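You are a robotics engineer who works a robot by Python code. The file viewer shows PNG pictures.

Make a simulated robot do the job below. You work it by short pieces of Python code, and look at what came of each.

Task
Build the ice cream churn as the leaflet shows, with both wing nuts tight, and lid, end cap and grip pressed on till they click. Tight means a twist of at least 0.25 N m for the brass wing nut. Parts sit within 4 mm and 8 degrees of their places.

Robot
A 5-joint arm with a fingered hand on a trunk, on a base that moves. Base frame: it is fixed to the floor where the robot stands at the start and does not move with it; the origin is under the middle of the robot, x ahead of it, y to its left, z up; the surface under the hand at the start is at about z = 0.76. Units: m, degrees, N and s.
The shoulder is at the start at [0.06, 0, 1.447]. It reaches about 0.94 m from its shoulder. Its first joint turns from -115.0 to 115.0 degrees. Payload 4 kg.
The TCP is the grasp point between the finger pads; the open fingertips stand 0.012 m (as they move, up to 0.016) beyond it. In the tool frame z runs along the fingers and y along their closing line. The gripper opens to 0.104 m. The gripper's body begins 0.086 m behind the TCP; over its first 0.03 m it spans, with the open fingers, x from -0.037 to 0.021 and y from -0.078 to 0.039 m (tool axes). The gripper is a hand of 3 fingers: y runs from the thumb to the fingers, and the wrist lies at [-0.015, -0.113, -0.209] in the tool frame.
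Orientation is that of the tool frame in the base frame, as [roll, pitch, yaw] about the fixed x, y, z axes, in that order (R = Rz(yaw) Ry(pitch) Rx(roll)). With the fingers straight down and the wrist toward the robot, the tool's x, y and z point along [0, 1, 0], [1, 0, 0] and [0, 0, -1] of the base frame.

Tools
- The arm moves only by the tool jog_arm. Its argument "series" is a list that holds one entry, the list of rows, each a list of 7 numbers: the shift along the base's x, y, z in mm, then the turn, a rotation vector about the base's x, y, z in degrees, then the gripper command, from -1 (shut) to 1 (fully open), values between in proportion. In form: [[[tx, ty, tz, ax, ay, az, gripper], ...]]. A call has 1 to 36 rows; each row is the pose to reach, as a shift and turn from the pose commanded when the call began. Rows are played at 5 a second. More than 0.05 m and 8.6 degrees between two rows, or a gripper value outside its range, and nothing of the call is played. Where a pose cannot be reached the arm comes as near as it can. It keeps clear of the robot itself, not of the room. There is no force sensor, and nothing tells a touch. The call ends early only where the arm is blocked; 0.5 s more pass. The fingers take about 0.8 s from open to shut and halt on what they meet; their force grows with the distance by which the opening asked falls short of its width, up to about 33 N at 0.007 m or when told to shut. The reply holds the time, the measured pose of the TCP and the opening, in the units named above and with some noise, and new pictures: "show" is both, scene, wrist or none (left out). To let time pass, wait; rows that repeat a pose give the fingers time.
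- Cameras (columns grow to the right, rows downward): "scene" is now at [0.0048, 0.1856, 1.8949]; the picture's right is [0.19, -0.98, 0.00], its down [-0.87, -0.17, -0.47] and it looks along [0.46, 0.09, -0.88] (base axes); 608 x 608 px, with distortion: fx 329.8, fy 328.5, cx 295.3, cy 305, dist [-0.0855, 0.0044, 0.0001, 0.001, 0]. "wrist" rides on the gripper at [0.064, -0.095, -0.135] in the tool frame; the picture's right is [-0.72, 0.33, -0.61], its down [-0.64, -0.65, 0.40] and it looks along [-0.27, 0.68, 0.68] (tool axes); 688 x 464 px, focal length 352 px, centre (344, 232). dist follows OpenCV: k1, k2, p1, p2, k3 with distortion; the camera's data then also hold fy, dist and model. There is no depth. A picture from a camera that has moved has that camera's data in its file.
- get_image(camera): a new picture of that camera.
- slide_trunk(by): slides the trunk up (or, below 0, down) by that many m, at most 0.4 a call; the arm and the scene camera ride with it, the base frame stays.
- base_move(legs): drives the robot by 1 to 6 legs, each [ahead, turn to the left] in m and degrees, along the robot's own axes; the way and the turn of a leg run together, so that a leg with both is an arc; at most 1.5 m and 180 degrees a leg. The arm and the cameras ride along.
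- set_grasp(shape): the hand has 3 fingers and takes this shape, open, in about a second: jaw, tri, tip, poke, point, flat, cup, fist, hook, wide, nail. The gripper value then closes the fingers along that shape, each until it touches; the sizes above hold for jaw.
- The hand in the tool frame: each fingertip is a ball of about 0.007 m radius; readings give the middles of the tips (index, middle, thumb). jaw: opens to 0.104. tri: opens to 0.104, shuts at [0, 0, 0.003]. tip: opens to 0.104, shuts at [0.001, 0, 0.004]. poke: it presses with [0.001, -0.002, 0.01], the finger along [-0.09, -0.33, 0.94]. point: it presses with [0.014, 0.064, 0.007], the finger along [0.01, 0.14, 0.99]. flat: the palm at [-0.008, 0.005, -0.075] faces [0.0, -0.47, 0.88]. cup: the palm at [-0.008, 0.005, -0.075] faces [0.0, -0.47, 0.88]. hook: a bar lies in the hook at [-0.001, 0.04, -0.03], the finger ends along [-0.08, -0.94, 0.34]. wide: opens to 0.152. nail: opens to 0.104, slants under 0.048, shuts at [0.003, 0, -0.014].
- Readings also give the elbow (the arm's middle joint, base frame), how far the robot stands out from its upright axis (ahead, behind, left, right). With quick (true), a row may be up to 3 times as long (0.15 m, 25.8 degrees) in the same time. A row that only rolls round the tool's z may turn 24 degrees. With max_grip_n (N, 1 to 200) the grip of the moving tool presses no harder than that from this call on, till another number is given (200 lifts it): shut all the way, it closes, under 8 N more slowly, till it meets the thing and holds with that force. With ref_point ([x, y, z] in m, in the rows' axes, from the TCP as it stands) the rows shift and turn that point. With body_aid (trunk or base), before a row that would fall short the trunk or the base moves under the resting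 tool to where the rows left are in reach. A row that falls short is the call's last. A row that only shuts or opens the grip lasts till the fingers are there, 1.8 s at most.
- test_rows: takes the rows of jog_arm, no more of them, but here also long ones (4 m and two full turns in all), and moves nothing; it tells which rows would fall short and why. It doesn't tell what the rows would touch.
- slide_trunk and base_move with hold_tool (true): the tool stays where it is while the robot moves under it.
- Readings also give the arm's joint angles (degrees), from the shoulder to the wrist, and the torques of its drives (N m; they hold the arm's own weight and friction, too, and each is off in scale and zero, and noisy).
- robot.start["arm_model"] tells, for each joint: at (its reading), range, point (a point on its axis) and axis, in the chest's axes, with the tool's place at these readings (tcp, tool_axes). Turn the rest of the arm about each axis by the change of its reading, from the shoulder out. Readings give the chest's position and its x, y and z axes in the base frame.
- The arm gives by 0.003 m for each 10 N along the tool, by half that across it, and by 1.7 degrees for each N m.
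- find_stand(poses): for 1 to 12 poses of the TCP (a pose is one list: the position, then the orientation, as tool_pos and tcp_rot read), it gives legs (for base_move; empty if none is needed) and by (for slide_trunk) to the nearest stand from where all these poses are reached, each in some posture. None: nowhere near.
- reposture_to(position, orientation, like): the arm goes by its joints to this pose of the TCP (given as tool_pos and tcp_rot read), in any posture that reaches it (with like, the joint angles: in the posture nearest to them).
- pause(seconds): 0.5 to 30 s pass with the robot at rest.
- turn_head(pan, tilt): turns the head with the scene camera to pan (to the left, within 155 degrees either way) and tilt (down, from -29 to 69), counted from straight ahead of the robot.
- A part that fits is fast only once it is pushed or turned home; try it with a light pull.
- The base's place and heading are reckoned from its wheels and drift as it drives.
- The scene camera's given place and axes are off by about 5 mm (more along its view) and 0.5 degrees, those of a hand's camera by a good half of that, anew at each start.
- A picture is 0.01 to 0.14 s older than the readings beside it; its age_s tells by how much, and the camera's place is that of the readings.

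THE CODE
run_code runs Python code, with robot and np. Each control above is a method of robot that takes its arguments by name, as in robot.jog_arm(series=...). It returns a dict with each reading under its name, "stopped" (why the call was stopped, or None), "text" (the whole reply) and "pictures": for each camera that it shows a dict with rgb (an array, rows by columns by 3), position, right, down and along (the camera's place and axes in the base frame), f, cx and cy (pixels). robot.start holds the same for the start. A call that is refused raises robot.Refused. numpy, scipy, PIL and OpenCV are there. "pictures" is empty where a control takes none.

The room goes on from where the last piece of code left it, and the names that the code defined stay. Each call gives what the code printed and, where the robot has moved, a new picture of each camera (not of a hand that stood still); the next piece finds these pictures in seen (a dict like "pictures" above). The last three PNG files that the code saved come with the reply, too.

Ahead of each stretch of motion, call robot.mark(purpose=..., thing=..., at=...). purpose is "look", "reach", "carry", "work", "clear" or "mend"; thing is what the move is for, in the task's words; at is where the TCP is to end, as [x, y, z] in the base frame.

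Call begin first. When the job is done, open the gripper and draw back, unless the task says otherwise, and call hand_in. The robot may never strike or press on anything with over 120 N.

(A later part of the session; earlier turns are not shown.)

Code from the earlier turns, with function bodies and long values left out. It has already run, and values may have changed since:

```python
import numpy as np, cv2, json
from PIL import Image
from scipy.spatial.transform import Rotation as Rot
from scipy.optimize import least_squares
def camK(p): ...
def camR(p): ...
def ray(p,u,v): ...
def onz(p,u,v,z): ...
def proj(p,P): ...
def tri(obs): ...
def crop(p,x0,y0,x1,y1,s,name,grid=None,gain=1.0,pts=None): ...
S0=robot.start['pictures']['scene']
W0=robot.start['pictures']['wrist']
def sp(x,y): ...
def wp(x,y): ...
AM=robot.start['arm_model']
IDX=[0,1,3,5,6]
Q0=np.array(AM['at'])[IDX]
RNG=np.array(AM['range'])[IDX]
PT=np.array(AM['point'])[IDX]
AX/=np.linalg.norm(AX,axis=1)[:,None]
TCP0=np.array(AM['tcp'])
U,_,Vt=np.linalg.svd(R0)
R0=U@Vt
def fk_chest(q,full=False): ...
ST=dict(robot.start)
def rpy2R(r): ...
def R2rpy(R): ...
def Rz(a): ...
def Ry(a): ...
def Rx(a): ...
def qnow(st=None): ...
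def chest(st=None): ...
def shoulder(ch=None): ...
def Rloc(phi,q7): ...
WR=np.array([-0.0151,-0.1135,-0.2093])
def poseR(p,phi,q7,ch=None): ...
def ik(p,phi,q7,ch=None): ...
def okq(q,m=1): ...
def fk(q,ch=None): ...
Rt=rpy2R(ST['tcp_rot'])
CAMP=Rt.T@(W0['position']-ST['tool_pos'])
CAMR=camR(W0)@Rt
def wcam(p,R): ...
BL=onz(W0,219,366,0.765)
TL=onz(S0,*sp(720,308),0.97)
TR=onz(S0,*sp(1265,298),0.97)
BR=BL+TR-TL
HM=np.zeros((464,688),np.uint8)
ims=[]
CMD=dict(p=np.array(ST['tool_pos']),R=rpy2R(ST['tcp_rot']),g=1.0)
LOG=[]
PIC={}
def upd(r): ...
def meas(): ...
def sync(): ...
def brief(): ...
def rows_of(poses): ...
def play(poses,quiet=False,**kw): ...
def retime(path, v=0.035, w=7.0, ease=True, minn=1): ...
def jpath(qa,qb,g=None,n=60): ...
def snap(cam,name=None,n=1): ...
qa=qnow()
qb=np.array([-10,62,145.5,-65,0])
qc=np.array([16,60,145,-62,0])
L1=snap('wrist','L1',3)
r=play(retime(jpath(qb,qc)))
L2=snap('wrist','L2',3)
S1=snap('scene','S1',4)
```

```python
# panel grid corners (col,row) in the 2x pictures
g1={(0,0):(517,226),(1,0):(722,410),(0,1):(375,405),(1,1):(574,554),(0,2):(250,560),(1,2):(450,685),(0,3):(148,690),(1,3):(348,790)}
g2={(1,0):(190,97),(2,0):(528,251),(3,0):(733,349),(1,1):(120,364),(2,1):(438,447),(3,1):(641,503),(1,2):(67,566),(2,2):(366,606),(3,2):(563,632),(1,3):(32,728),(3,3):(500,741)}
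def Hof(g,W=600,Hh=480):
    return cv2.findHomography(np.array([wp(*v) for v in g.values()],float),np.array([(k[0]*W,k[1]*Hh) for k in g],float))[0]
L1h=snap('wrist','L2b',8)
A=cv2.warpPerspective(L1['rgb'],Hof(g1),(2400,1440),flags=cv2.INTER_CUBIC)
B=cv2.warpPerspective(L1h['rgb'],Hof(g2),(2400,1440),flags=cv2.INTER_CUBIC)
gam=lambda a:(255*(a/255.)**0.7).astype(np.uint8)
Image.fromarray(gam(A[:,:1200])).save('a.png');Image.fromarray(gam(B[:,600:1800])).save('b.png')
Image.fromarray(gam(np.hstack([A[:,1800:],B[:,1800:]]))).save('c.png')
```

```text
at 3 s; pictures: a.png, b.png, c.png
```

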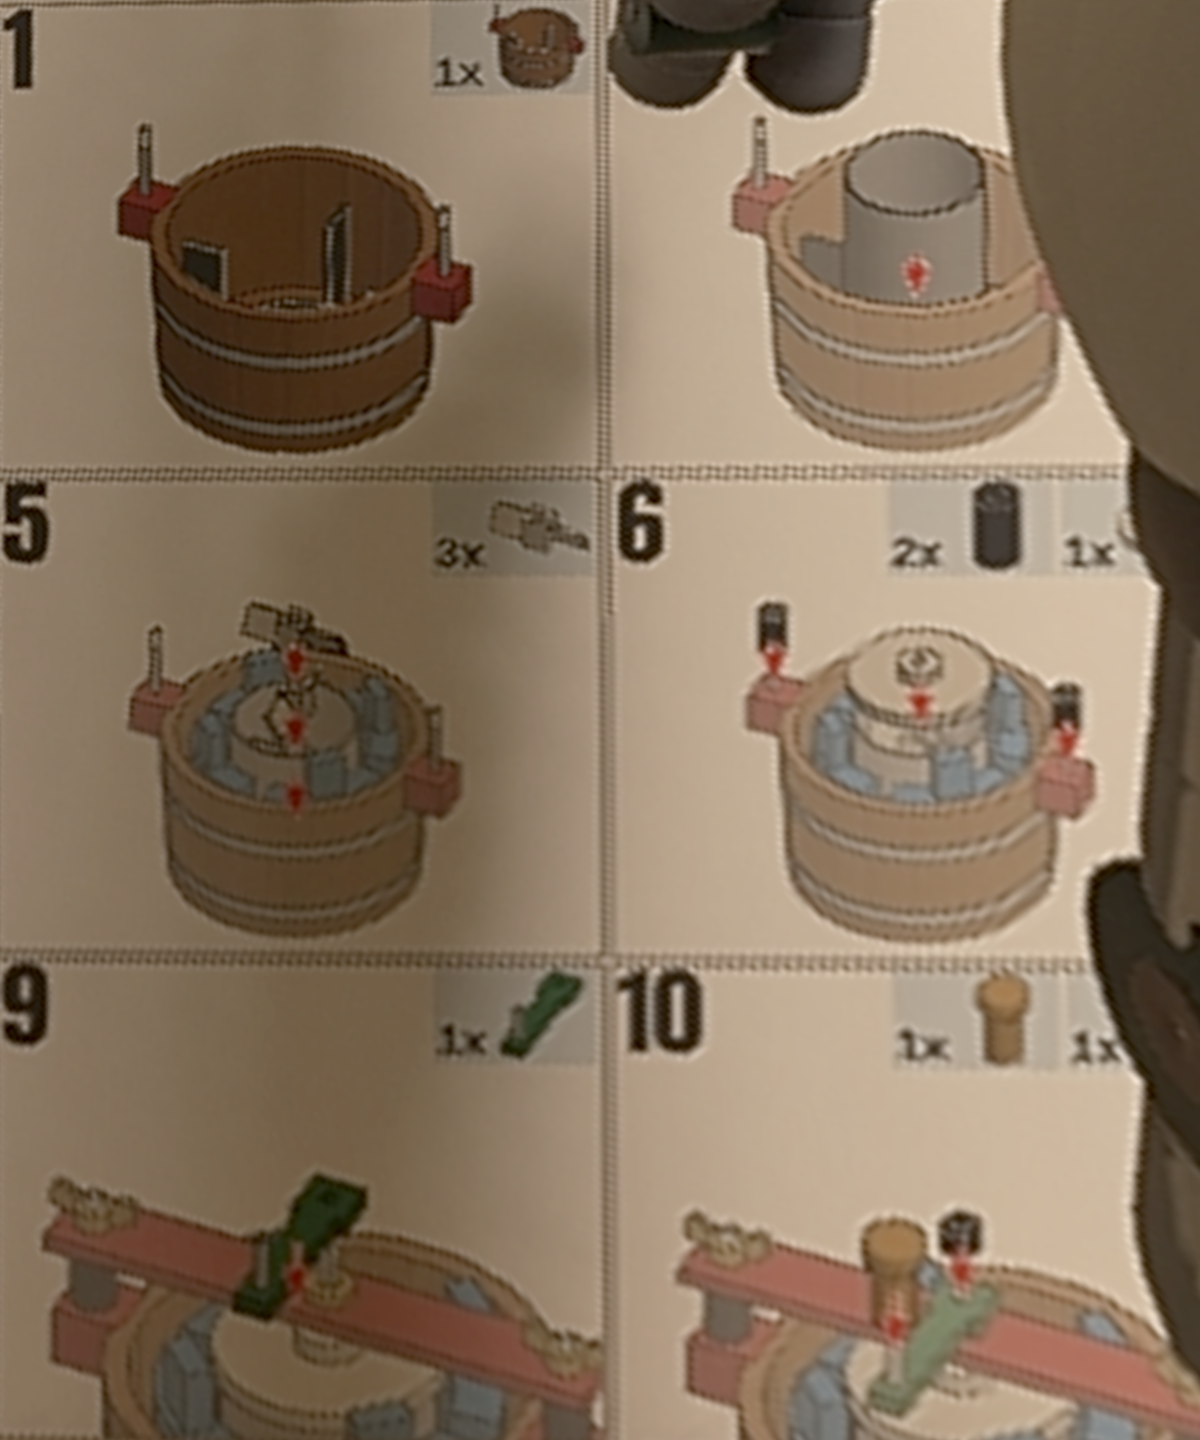

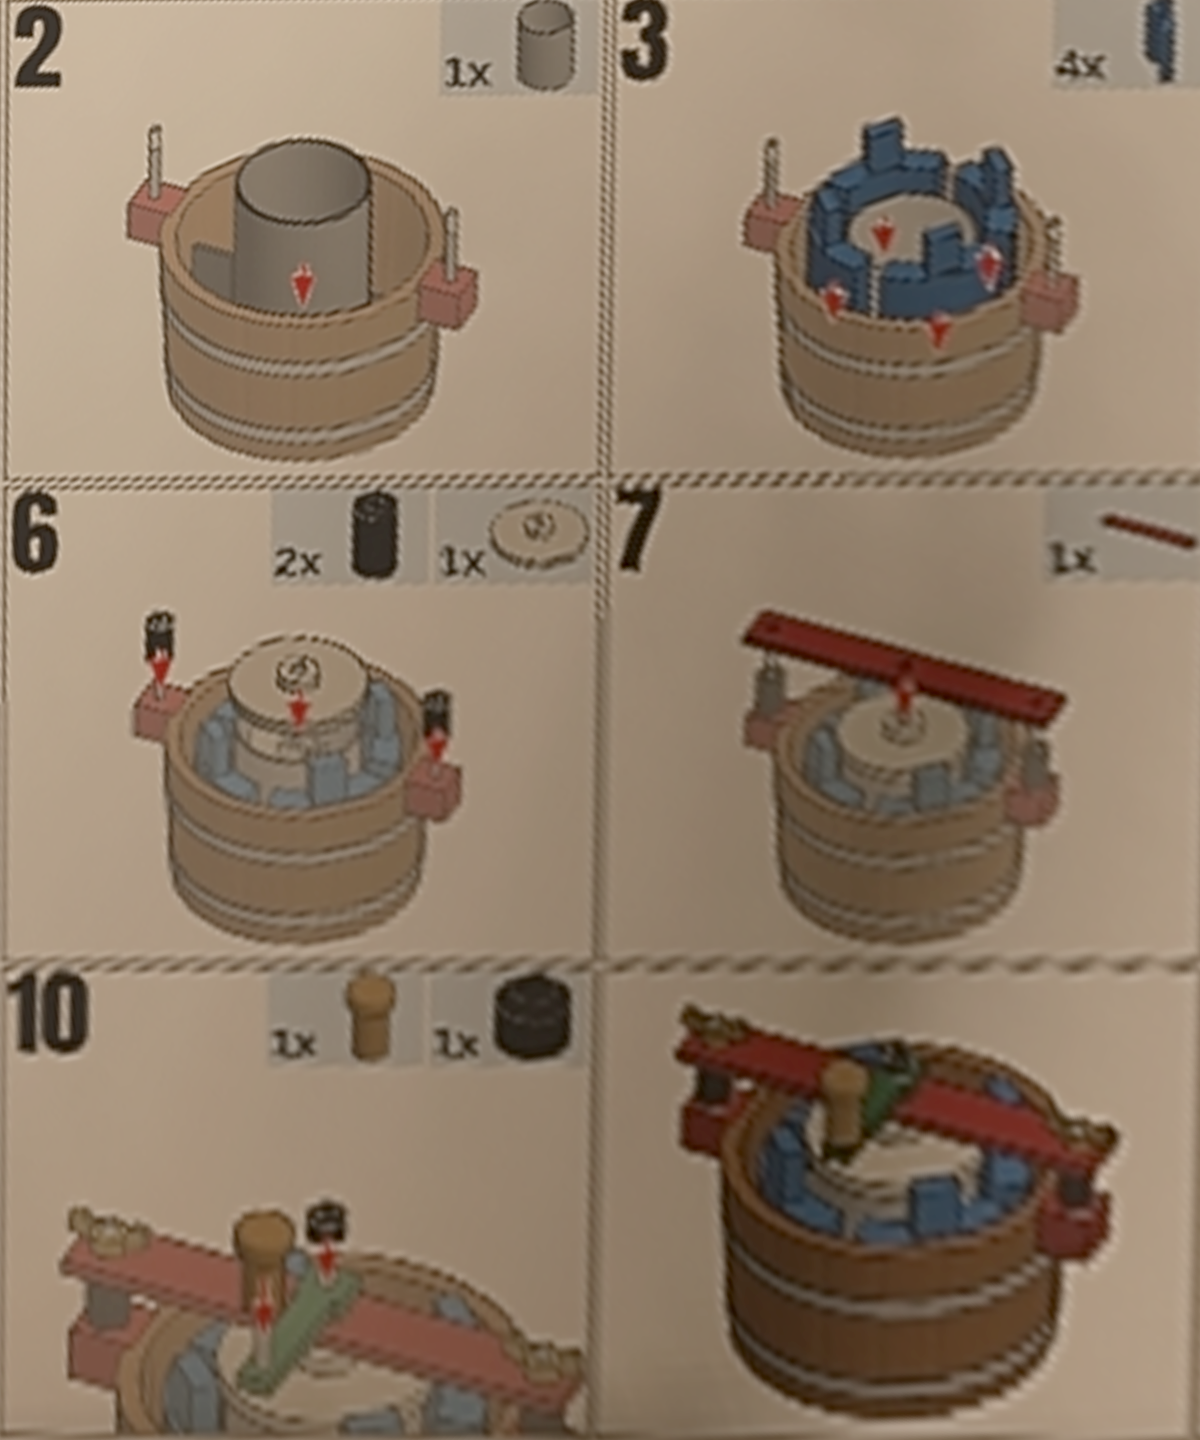

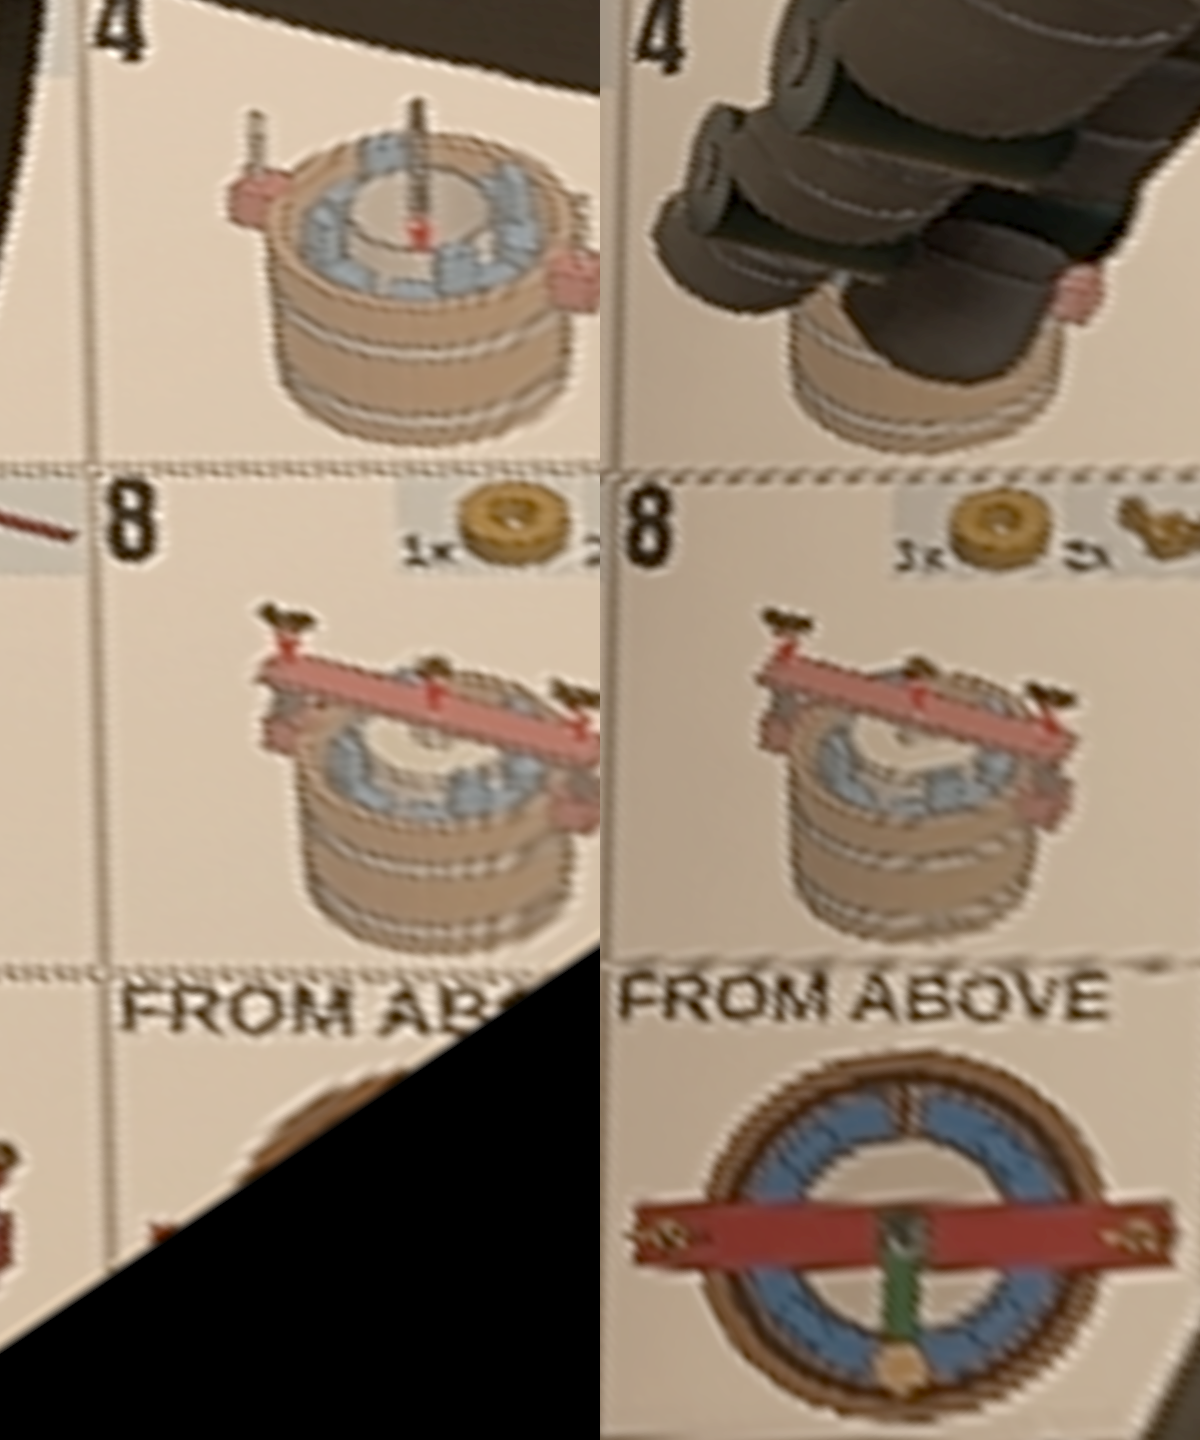

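```python
S1=snap('scene','S1',12)
crop(S1,155,295,255,380,12,'a.png',grid=10,gain=1.4);crop(S1,262,250,432,320,8,'b.png',grid=10,gain=1.3);crop(S1,255,315,335,410,11,'c.png',grid=10,gain=1.3);
print(ST['clock'])
```

```text
3.3
at 3 s; pictures: a.png, b.png, c.png
```

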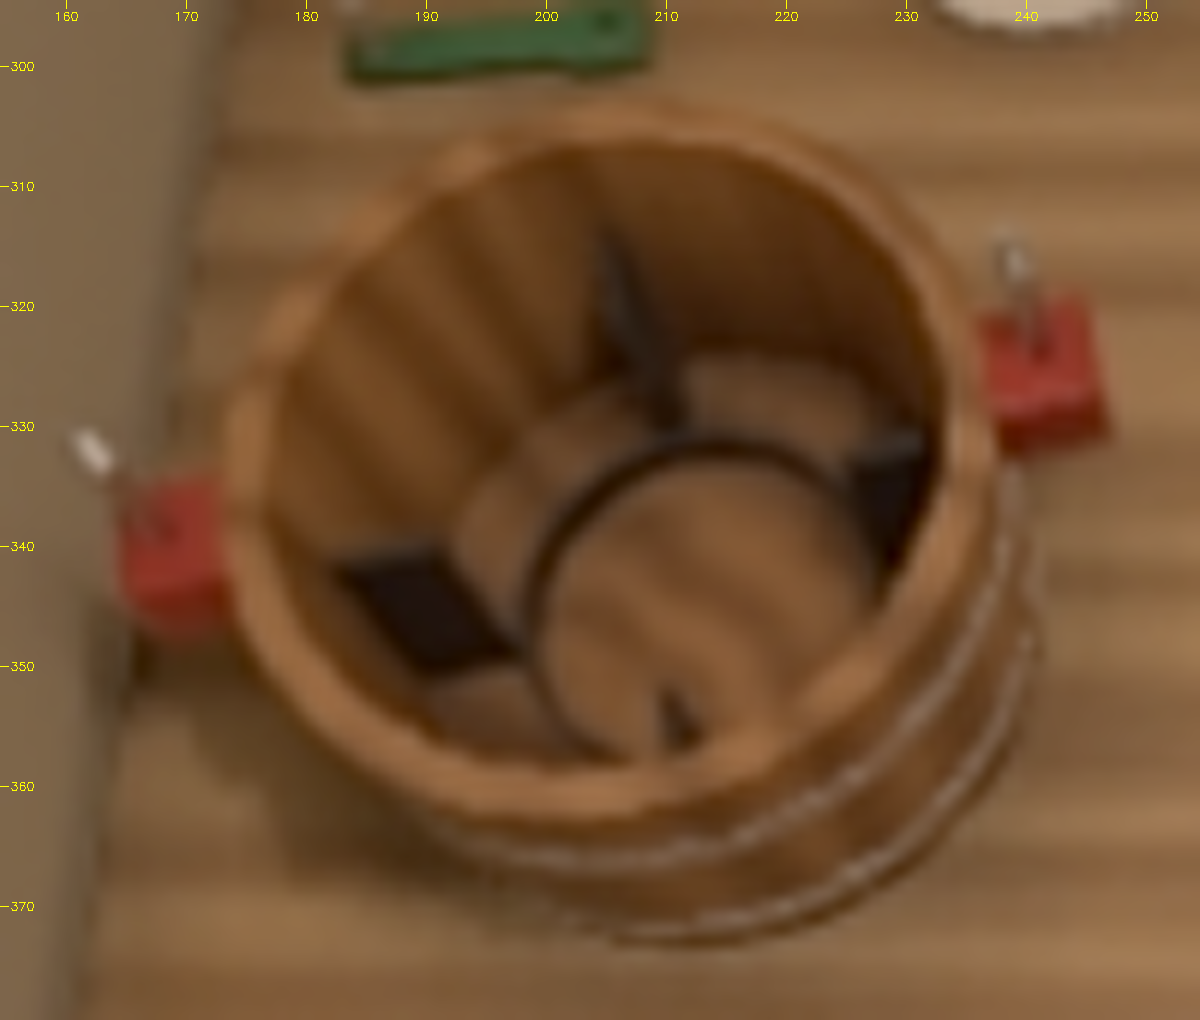

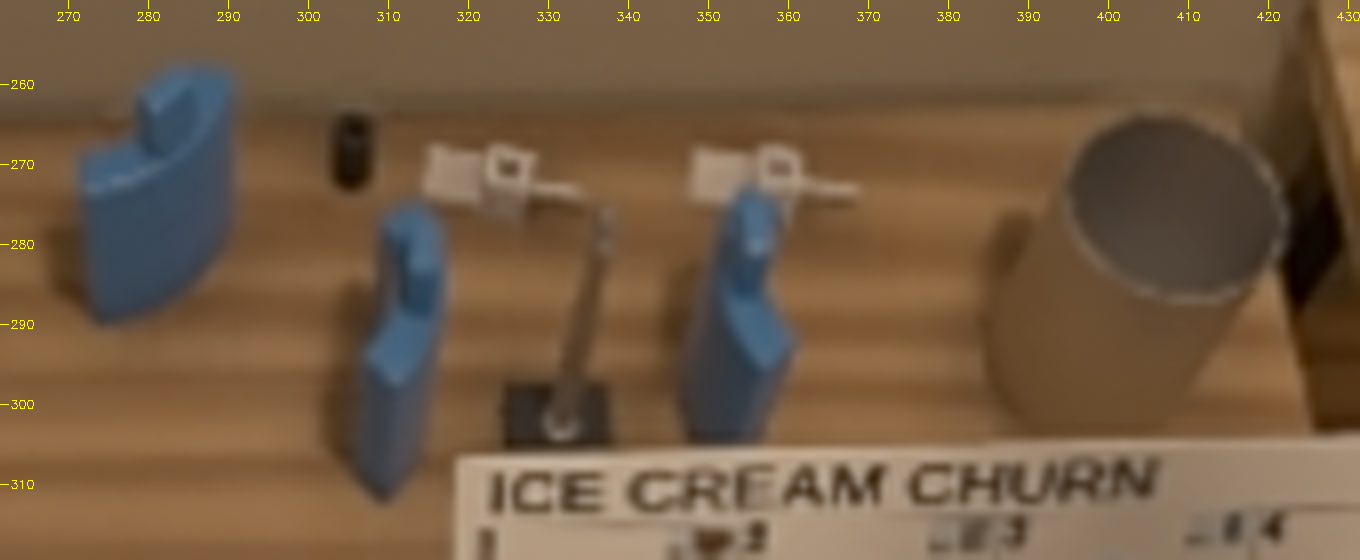

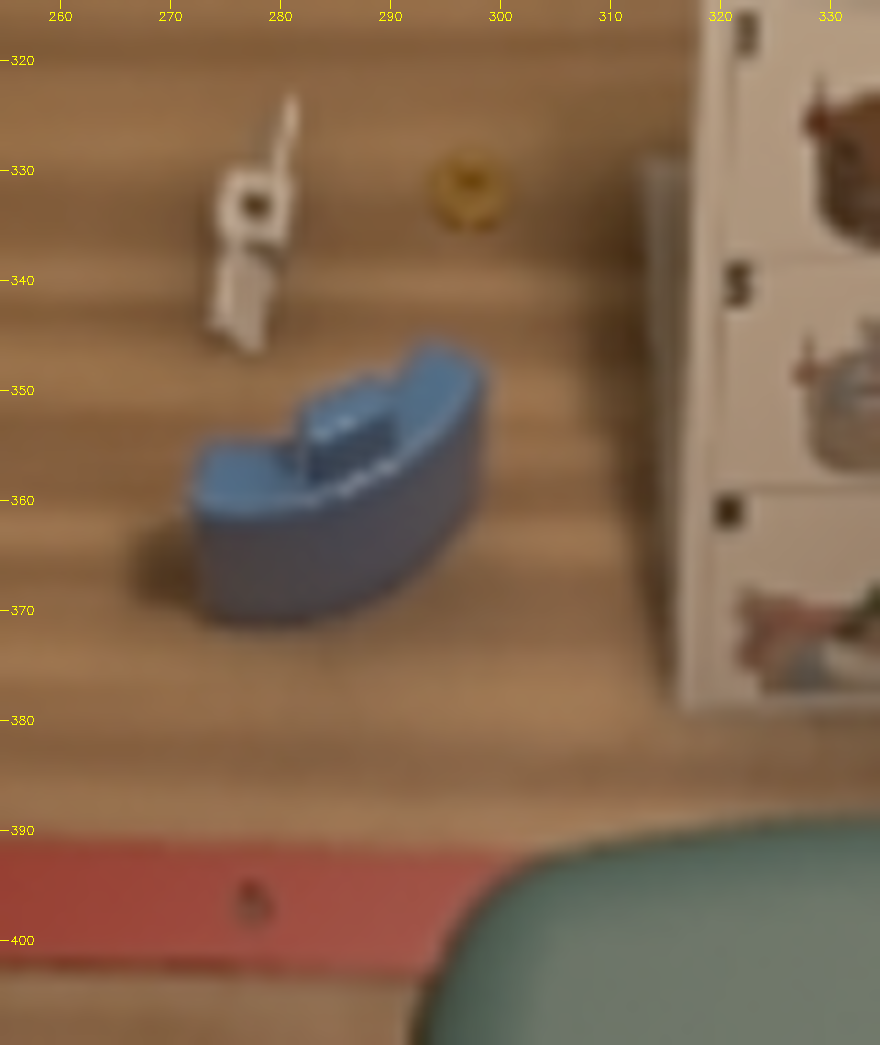

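```python
crop(W0,220,0,450,160,6,'a.png',grid=10,gain=1.3);crop(W0,0,140,330,440,4,'b.png',grid=20,gain=1.3);crop(L1,0,0,300,270,4,'c.png',grid=20,gain=1.3);
```

```text
at 3 s; pictures: a.png, b.png, c.png
```

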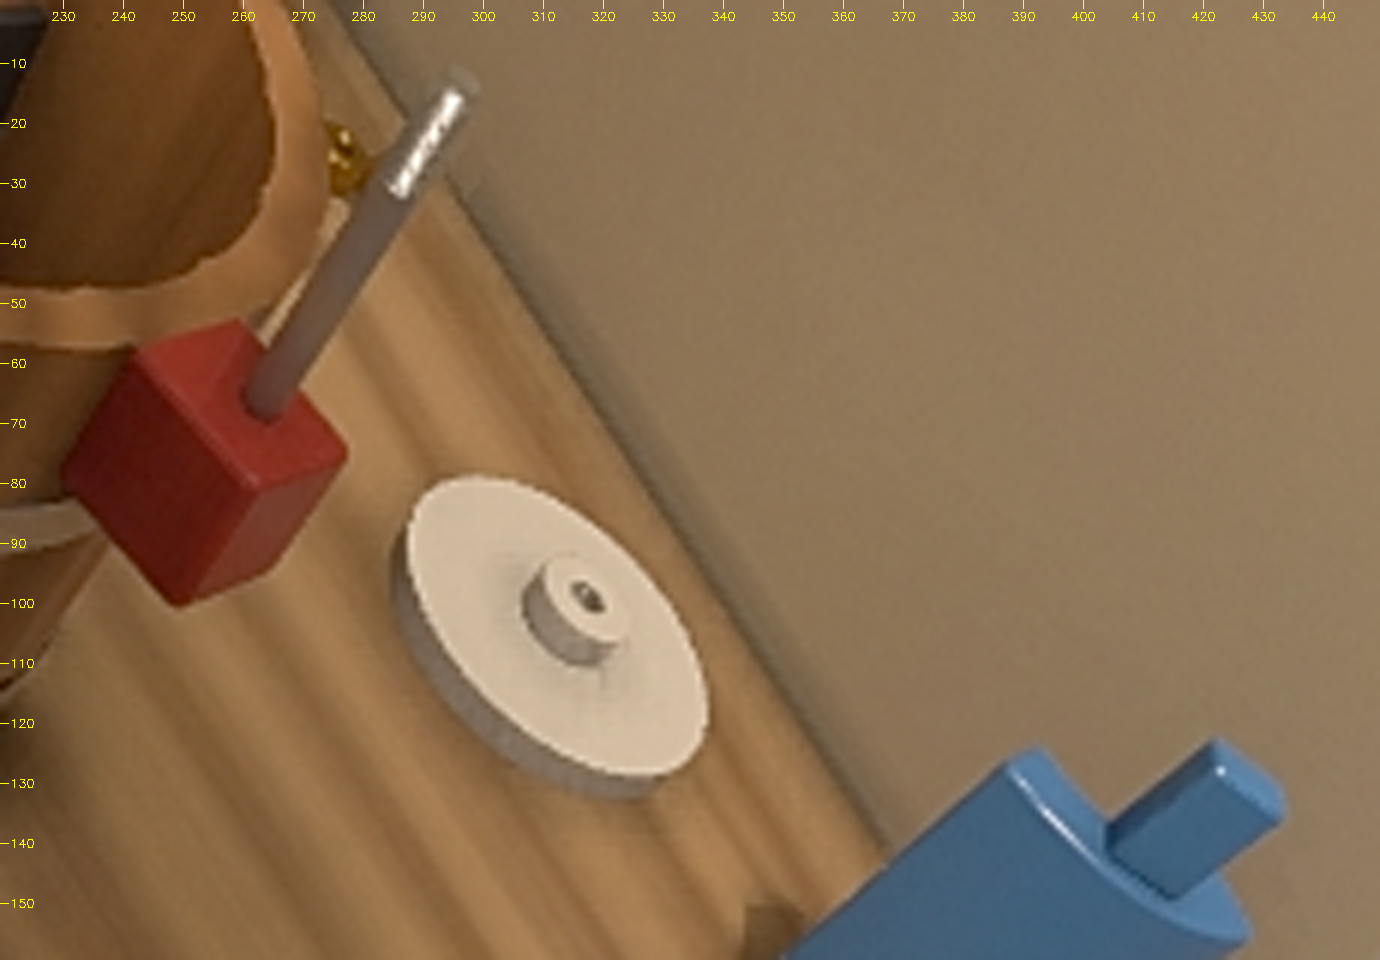

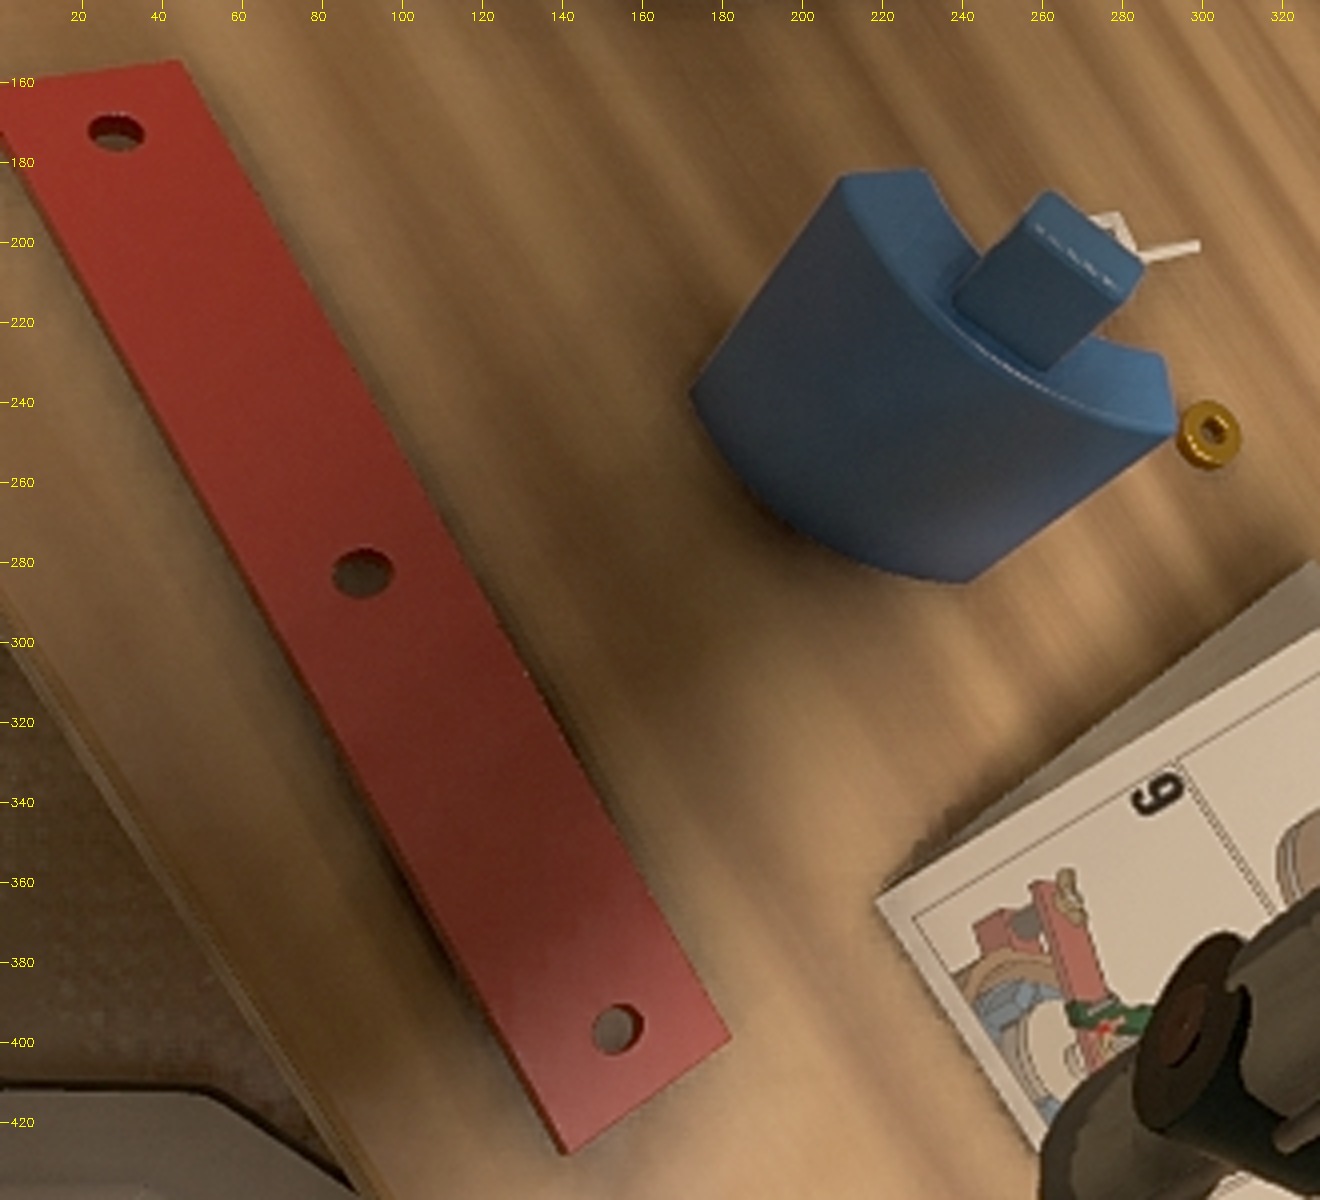

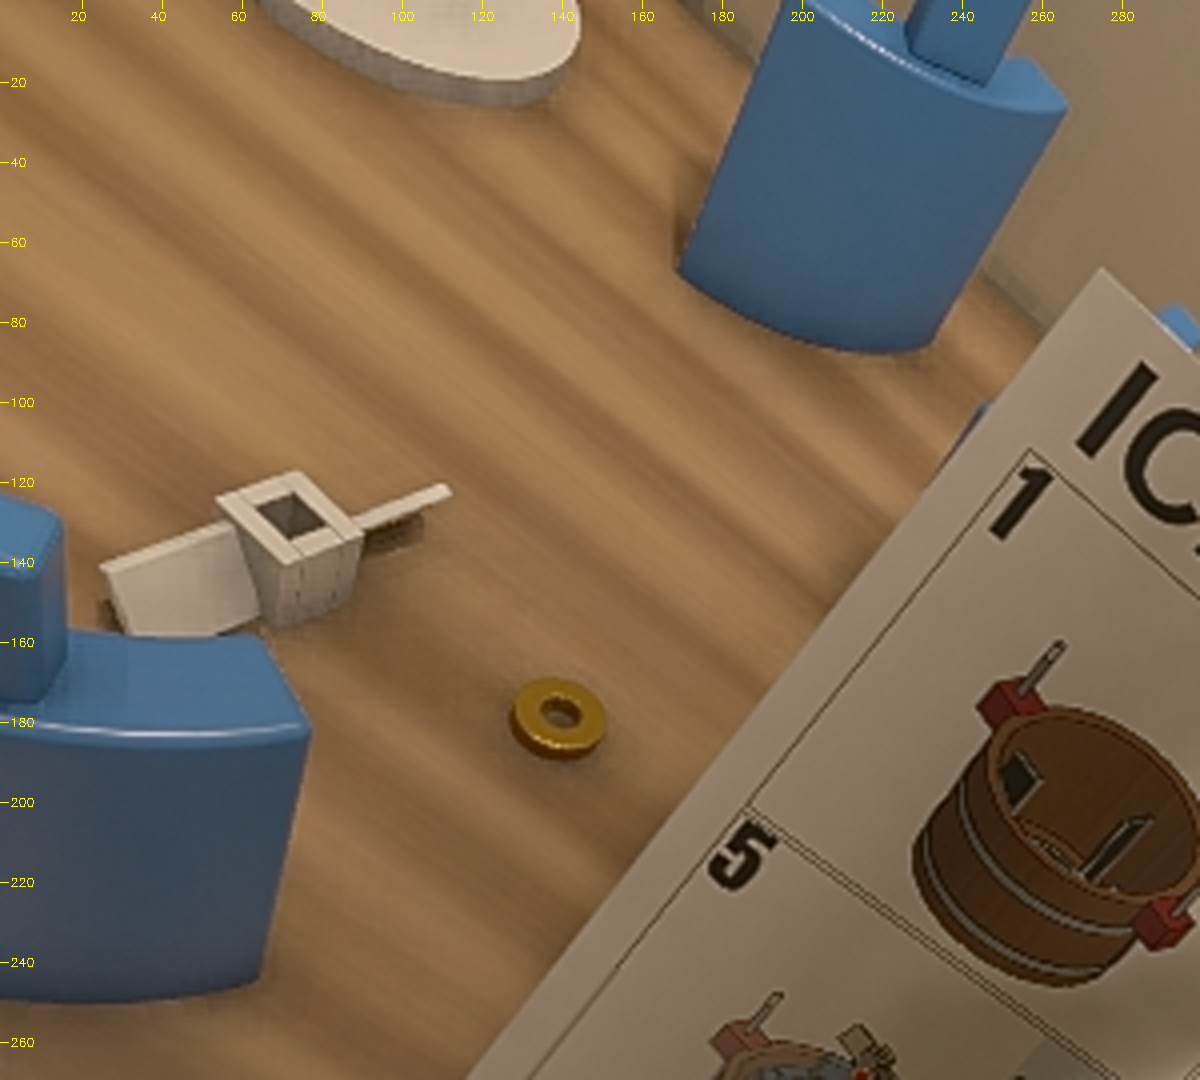

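```python
for i in range(4):
    r=robot.get_image(camera='wrist');p=r['pictures']['wrist'];print(p['position'],p['along'],p['right'],[k for k in r if k not in('pictures',)][:8])
print(r['text'])
PIC['W0']=dict(W0);PIC['L2']=L1h
def cp(x0,y0,s): return lambda x,y:(x0+x/s-.5,y0+y/s-.5)
a=cp(220,0,6);b=cp(0,140,4);c=cp(0,0,4);sa=cp(155,295,12);sb=cp(262,250,8);sc=cp(255,315,11);s4=cp(145,235,4)
OBS={
'washer':[('W0',*b(1212,432)),('L1',*c(561,713)),('S1',*sc(470,190))],
'leafBL':[('W0',*b(876,902)),('L1',*wp(119,688)),('S1',*sc(678,708))],
'leafTL':[('L1',*c(1102,268)),('S1',*sb(457,457))],
'g02':[('W0',*b(1180,761)),('L1',*wp(250,560))],
'g03':[('W0',*b(912,918)),('L1',*wp(148,690))],
'g01':[('W0',*wp(733,572)),('L1',*c(748,808))],
'barRB':[('W0',*b(731,1038)),('L1',*wp(34,794))],
'barL':[('W0',*b(116,131)),('S1',*s4(389,644))],
'barM':[('W0',*b(363,573)),('S1',*sc(252,905))],
'barLB':[('W0',*b(180,61)),('S1',*s4(370,622))],
'p1hole':[('L1',*c(290,516)),('S1',*sc(255,205))],
'p1tip':[('L1',*c(447,488)),('W0',*b(1199,246)),('S1',*sc(291,95))],
'lidhole':[('W0',*a(588,597)),('S1',*s4(385,193))],
'studRbase':[('W0',*a(264,408)),('S1',*sa(1040,350))],
'studRtop':[('W0',*a(462,84)),('S1',*sa(1010,245))],
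'pAcorner':[('W0',*b(1174,428)),('L1',*c(308,728)),('S1',*sc(487,375))],
'pBtabR':[('W0',*a(1173,897)),('L1',*c(986,84))],
'pBtabL':[('W0',*a(1108,845)),('L1',*c(909,48))],
'pBcorner':[('W0',*a(1248,934)),('L1',*c(1067,108))],
'spacerN':[('L2',*wp(326,843)),('S1',*s4(957,609))],
}
for k in [(1,0),(1,1),(1,2),(1,3)]: OBS['g%d%d'%k]=[('L1',*wp(*g1[k])),('L2',*wp(*g2[k]))]
CAL={'wrist':np.zeros(6),'scene':np.zeros(6)}
def kind(p): return 'scene' if p['rgb'].shape[1]==608 else 'wrist'
def corr(p,cal=None,extra=None):
    d=(cal or CAL)[kind(p)].copy()
    if extra is not None: d=d+extra
    M=camR(p);q=dict(p);q['position']=np.array(p['position'])+M.T@d[:3]
    M=Rot.from_rotvec(d[3:]).as_matrix().T@M;q['right'],q['down'],q['along']=M;return q
def ba(OBS,sig={'wrist':0.6,'scene':0.5},pn=(0.0005,0.001)):
    names=list(OBS);pics=sorted({o[0] for v in OBS.values() for o in v})
    X0=np.array([tri([(corr(PIC[n]),u,v) for n,u,v in OBS[k]])[0] for k in names])
    def f(x):
        cal={'wrist':x[:6],'scene':x[6:12]};E=x[12:12+6*len(pics)].reshape(-1,6);X=x[12+6*len(pics):].reshape(-1,3)
        C={n:corr(PIC[n],cal,E[i]) for i,n in enumerate(pics)}
        r=[x[:3]/0.003,x[3:6]/0.005,x[6:9]/0.005,x[9:12]/0.009,(E[:,:3]/pn[0]).ravel(),(E[:,3:]/pn[1]).ravel()]
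        for k,P in zip(names,X):
            for n,u,v in OBS[k]: r.append((proj(C[n],P)[0]-[u,v])/sig[kind(PIC[n])])
        return np.concatenate(r)
    s=least_squares(f,np.concatenate([CAL['wrist'],CAL['scene'],np.zeros(6*len(pics)),X0.ravel()]),x_scale=0.002,loss='soft_l1')
    x=s.x;cov=np.sqrt(np.diag(np.linalg.inv(s.jac.T@s.jac)))
    cal={'wrist':x[:6],'scene':x[6:12]};E=x[12:12+6*len(pics)].reshape(-1,6);X=x[12+6*len(pics):].reshape(-1,3)
    print('wrist',x[:6],cov[:6]);print('scene',x[6:12],cov[6:12]);print(dict(zip(pics,np.round(E*1e3,1))))
    C={n:corr(PIC[n],cal,E[i]) for i,n in enumerate(pics)}
    for k,P in zip(names,X): print(k,P,[(n,*np.round(proj(C[n],P)[0]-[u,v],1).tolist()) for n,u,v in OBS[k]])
    return cal,dict(zip(names,X))
cal,XP=ba(OBS)
```

```text
[0.2875 0.0184 1.1726] [ 0.5835 -0.4469 -0.6781] [ 0.1141 -0.7816  0.6132] ['stopped', 'text', 'taken']
[0.2875 0.0184 1.1726] [ 0.5835 -0.4469 -0.6781] [ 0.1141 -0.7816  0.6132] ['stopped', 'text', 'taken']
[0.2875 0.0184 1.1726] [ 0.5835 -0.4469 -0.6781] [ 0.1141 -0.7816  0.6132] ['stopped', 'text', 'taken']
[0.2875 0.0184 1.1726] [ 0.5835 -0.4469 -0.6781] [ 0.1141 -0.7816  0.6132] ['stopped', 'text', 'taken']
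taken
wrist [-0.0016  0.0002 -0.0008 -0.0011  0.0017 -0.0002] [0.0026 0.0023 0.0028 0.0044 0.0039 0.0038]
scene [ 0.0025 -0.0001 -0.0014 -0.008   0.0059 -0.0021] [0.0047 0.0046 0.0049 0.0046 0.0048 0.0058]
{'L1': array([-0.2, -0.1, -0. , -0.1, -0.3,  0.1]), 'L2': array([0. , 0. , 0.1, 0.1, 0.1, 0.1]), 'S1': array([ 0. , -0. , -0. , -0.1,  0.1, -0. ]), 'W0': array([ 0.2,  0. , -0.1, -0.1,  0.3, -0.1])}
washer [0.4773 0.2582 0.764 ] [('W0', 0.2, -0.2), ('L1', -0.2, 0.3), ('S1', 0.0, -0.5)]
leafBL [0.3108 0.1596 0.7624] [('W0', 0.0, -0.0), ('L1', 0.0, -0.1), ('S1', 0.1, 0.7)]
leafTL [0.4591 0.1933 1.0242] [('L1', 0.0, 0.0), ('S1', -0.0, 0.0)]
g02 [0.3568 0.1603 0.8493] [('W0', -0.1, 0.6), ('L1', -0.1, -0.4)]
g03 [0.317  0.1513 0.7646] [('W0', -0.0, 0.5), ('L1', -0.1, -0.4)]
g01 [0.4045 0.1714 0.9181] [('W0', 0.1, -0.6), ('L1', 0.0, 0.4)]
barRB [0.2673 0.1456 0.7648] [('W0', 0.0, -0.1), ('L1', 0.0, 0.1)]
barL [0.2058 0.3997 0.7647] [('W0', 0.1, -0.0), ('S1', -0.0, 0.3)]
barM [0.2263 0.2799 0.762 ] [('W0', 0.0, -0.0), ('S1', -0.0, 0.1)]
barLB [0.2224 0.4216 0.7601] [('W0', 0.0, -0.0), ('S1', -0.0, 0.1)]
p1hole [0.4456 0.3246 0.7909] [('L1', -0.0, 0.0), ('S1', 0.0, -0.0)]
p1tip [0.4888 0.3218 0.7848] [('L1', 0.1, 0.2), ('W0', 0.0, -0.3), ('S1', 0.0, 0.1)]
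lidhole [0.6302 0.5146 0.7845] [('W0', 0.1, 0.0), ('S1', -0.1, 0.1)]
studRbase [0.4096 0.434  0.9081] [('W0', -0.1, -0.0), ('S1', 0.3, -0.2)]
studRtop [0.4059 0.431  0.982 ] [('W0', -0.0, -0.0), ('S1', 0.1, -0.1)]
pAcorner [0.3716 0.235  0.8804] [('W0', 0.1, 0.1), ('L1', -0.1, 0.0), ('S1', -0.1, -0.6)]
pBtabR [0.6854 0.3433 0.8821] [('W0', 0.0, -0.1), ('L1', -0.0, 0.1)]
pBtabL [0.6615 0.3582 0.8841] [('W0', -0.1, 0.1), ('L1', 0.0, -0.1)]
pBcorner [0.7194 0.3316 0.8798] [('W0', -0.0, 0.1), ('L1', 0.0, -0.0)]
spacerN [ 0.3143 -0.0634  0.8115] [('L2', 0.1, 0.0), ('S1', -0.2, -0.0)]
g10 [0.461  0.0825 1.0019] [('L1', -0.0, 0.1), ('L2', 0.0, -0.0)]
g11 [0.4227 0.0746 0.922 ] [('L1', 0.0, -0.1), ('L2', -0.0, 0.0)]
g12 [0.3797 0.065  0.8465] [('L1', 0.2, -1.5), ('L2', 0.0, 1.0)]
g13 [0.3382 0.0539 0.7727] [('L1', -0.2, 1.8), ('L2', -0.1, -1.5)]
at 3 s; pictures: none, as the robot has not moved
```

```python
CAL.update(cal);ZT=0.759
S=corr(S1)
fl=onz(S,*s4(48,722),ZT);fr=onz(S,*s4(575,720),ZT);bl=onz(S,*s4(135,130),ZT);br=onz(S,*sb(1235,100),ZT)
print(fl,fr,bl,br,np.degrees(np.arctan2(*(fr-fl)[[0,1]]*[1,-1])),np.degrees(np.arctan2(*(br-bl)[[0,1]]*[1,-1])),np.degrees(np.arctan2(*(bl-fl)[[1,0]])))
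def ortho(p,c,z,half,res,name=None,ang=0,gain=1.3,grid=None):
    n=int(2*half/res);t=(np.arange(n)-n/2+.5)*res
    V,U=np.meshgrid(t,t,indexing='ij')   # picture up = +x (turned by ang), left = +y
    P=np.stack([-V,-U,0*U],-1).reshape(-1,3)@Rz(ang).T+[c[0],c[1],z]
    K,d=camK(p);Q=(P-p['position'])@camR(p).T;x=Q[:,0]/Q[:,2];y=Q[:,1]/Q[:,2];r2=x*x+y*y;k=1+d[0]*r2+d[1]*r2*r2
    u=K[0,0]*(x*k+2*d[2]*x*y+d[3]*(r2+2*x*x))+K[0,2];v=K[1,1]*(y*k+d[2]*(r2+2*y*y)+2*d[3]*x*y)+K[1,2]
    u[Q[:,2]<0.01]=-9
    im=cv2.remap(p['rgb'],u.reshape(n,n).astype(np.float32),v.reshape(n,n).astype(np.float32),cv2.INTER_CUBIC)
    im=np.ascontiguousarray((255*(im/255.)**(1/gain)).astype(np.uint8))
    if grid:
        m=int(half/grid)
        for i in range(-m,m+1):
            for j in range(-m,m+1):
                q=(int(round(n/2-.5-j*grid/res)),int(round(n/2-.5-i*grid/res)));cv2.drawMarker(im,q,(255,0,0) if i==0 and j==0 else (0,255,0),0,9 if i==j==0 else 3,1)
    if name: Image.fromarray(im).save(name)
    return im
def circ(p,uv,z):
    P=np.array([onz(p,u,v,z)[:2] for u,v in uv]);s=least_squares(lambda x:np.linalg.norm(P-x[:2],axis=1)-x[2],[*P.mean(0),0.03]);return s.x,np.round(s.fun*1e3,1)
rim=[sa(*x) for x in [(275,400),(265,500),(300,630),(400,720),(560,768),(700,748),(850,650),(930,520),(942,400),(880,240),(760,155),(620,140),(480,185),(350,280)]]
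print('tub inner rim',circ(S,rim,0.908))
ring=[sa(*x) for x in [(528,620),(560,520),(640,450),(740,435),(830,470),(545,710)]]
print('ring',circ(S,ring,0.78))
print('studs',onz(S,*sa(1040,350),0.908),onz(S,*sa(160,520),0.908),onz(S,*sa(1010,245),0.982),onz(S,*sa(82,435),0.982))
crim=[sb(*x) for x in [(1068,185),(1095,135),(1150,115),(1220,128),(1275,180),(1286,230),(1250,285),(1190,300),(1120,275),(1080,230)]]
cb=[sb(*x) for x in [(985,320),(990,370),(1020,420),(997,270)]]
for z in (0.89,0.9,0.91,0.92): print('can',z,circ(S,crim,z)[0])
print([onz(S,*x,ZT) for x in cb])
print('can L2',[circ(corr(PIC['L2']),[wp(*x) for x in [(602,160),(615,143),(645,140),(690,170),(716,215),(610,185)]],z)[0] for z in (0.89,0.9,0.91,0.92)])
Image.fromarray(np.hstack([ortho(S,(0.45,0.28),ZT,0.56,0.0014,ang=11.5,grid=0.1),ortho(S,(0.45,0.28),0.88,0.56,0.0014,ang=11.5,grid=0.1)])).save('a.png')
```

```text
[0.0848 0.6685 0.759 ] [0.1762 0.2324 0.759 ] [0.6706 0.801  0.759 ] [ 0.8872 -0.1763  0.759 ] 11.834656079273188 12.496721131532865 12.746860885353604
tub inner rim (array([0.359 , 0.5439, 0.0929]), array([ 1.5,  0.3,  0.8, -1.3, -0.6,  0.6,  0.5,  0.2, -1.1,  0. ,  1.4,  0.4, -2. , -0.7]))
ring (array([0.3605, 0.5444, 0.0554]), array([-1.4, -0.3,  1.1,  0. , -0.5,  1. ]))
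studs [0.4088 0.4347 0.908 ] [0.3135 0.657  0.908 ] [0.4057 0.4312 0.982 ] [0.3084 0.6497 0.982 ]
can 0.89 [ 0.7208 -0.1094  0.0503]
can 0.9 [ 0.7137 -0.1065  0.0498]
can 0.91 [ 0.7066 -0.1036  0.0493]
can 0.92 [ 0.6995 -0.1007  0.0488]
[array([ 0.7248, -0.0524,  0.759 ]), array([ 0.6962, -0.0566,  0.759 ]), array([ 0.6706, -0.0731,  0.759 ]), array([ 0.7556, -0.0566,  0.759 ])]
can L2 [array([ 0.7463, -0.113 ,  0.0526]), array([ 0.73  , -0.1083,  0.0507]), array([ 0.7137, -0.1036,  0.0488]), array([ 0.6974, -0.0989,  0.047 ])]
at 3 s; pictures: a.png
```

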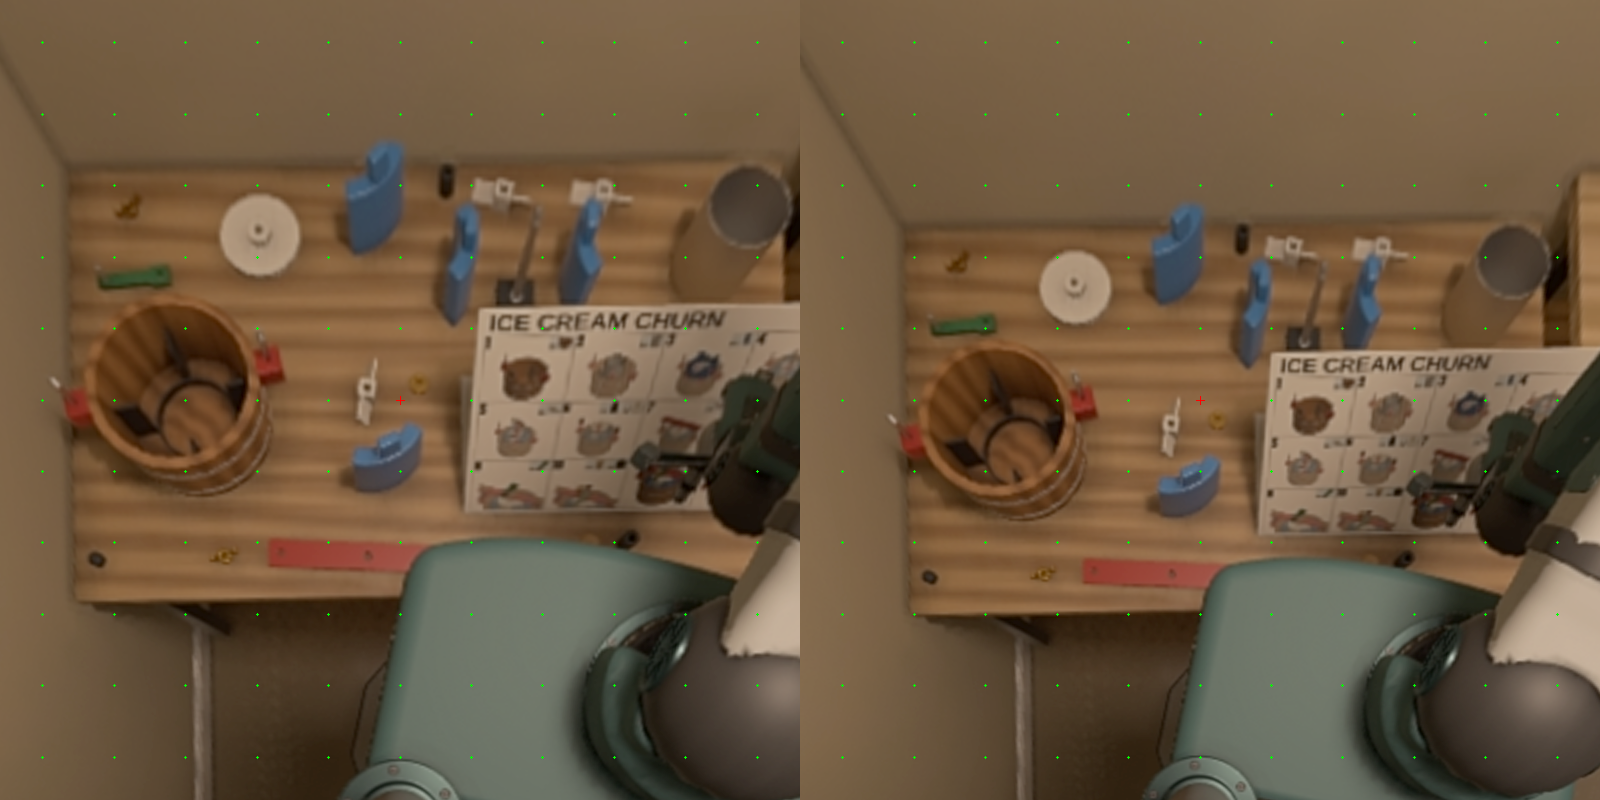

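```python
TA=12.3
def toT(p): p=np.array(p,float);return Rz(-TA)[:len(p),:len(p)]@p
def frT(p): p=np.array(p,float);return Rz(TA)[:len(p),:len(p)]@p
for z in (0.0,0.08): print('skirt',[toT(onz(S,u,v,z)) for u,v in [(203,440),(196,560)]])
print('wall corner', [toT(onz(S,u,v,z)) for u,v in [(178,266),(50,0)] for z in (0.759,)])
o,r1=ray(S,178,265);o,r2=ray(S,50,0);print(toT(r1),toT(r2),toT(o))
print('table',toT(fl),toT(fr),toT(bl),toT(br))
ims=[ortho(S,c,0.881,0.07,0.00035,grid=0.02,gain=1.4) for c in [(0.345,0.275),(0.675,0.355),(0.615,0.235),(0.655,0.07)]]
ims2=[ortho(corr(W0),c,0.881,0.07,0.00035,grid=0.02,gain=1.4) for c in [(0.345,0.275),(0.675,0.355)]]+[ortho(corr(L1),c,0.881,0.07,0.00035,grid=0.02,gain=1.4) for c in [(0.345,0.275),(0.675,0.355)]]
Image.fromarray(np.vstack([np.hstack(ims),np.hstack(ims2)])).save('a.png')
crop(S1,150,380,330,608,5,'b.png',grid=20,gain=1.8);
```

```text
skirt [array([0.2116, 0.6631, 0.    ]), array([-0.3543,  0.6578,  0.    ])]
skirt [array([0.2045, 0.6427, 0.08  ]), array([-0.3376,  0.6375,  0.08  ])]
wall corner [array([0.831 , 0.6416, 0.759 ]), array([4.3396, 2.656 , 0.759 ])]
[ 0.5421  0.3178 -0.7779] [ 0.8443  0.487  -0.2235] [0.0436 0.1778 1.8962]
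table [0.2253 0.6351 0.759 ] [0.2216 0.1895 0.759 ] [0.8258 0.6398 0.759 ] [ 0.8293 -0.3613  0.759 ]
at 3 s; pictures: a.png, b.png
```

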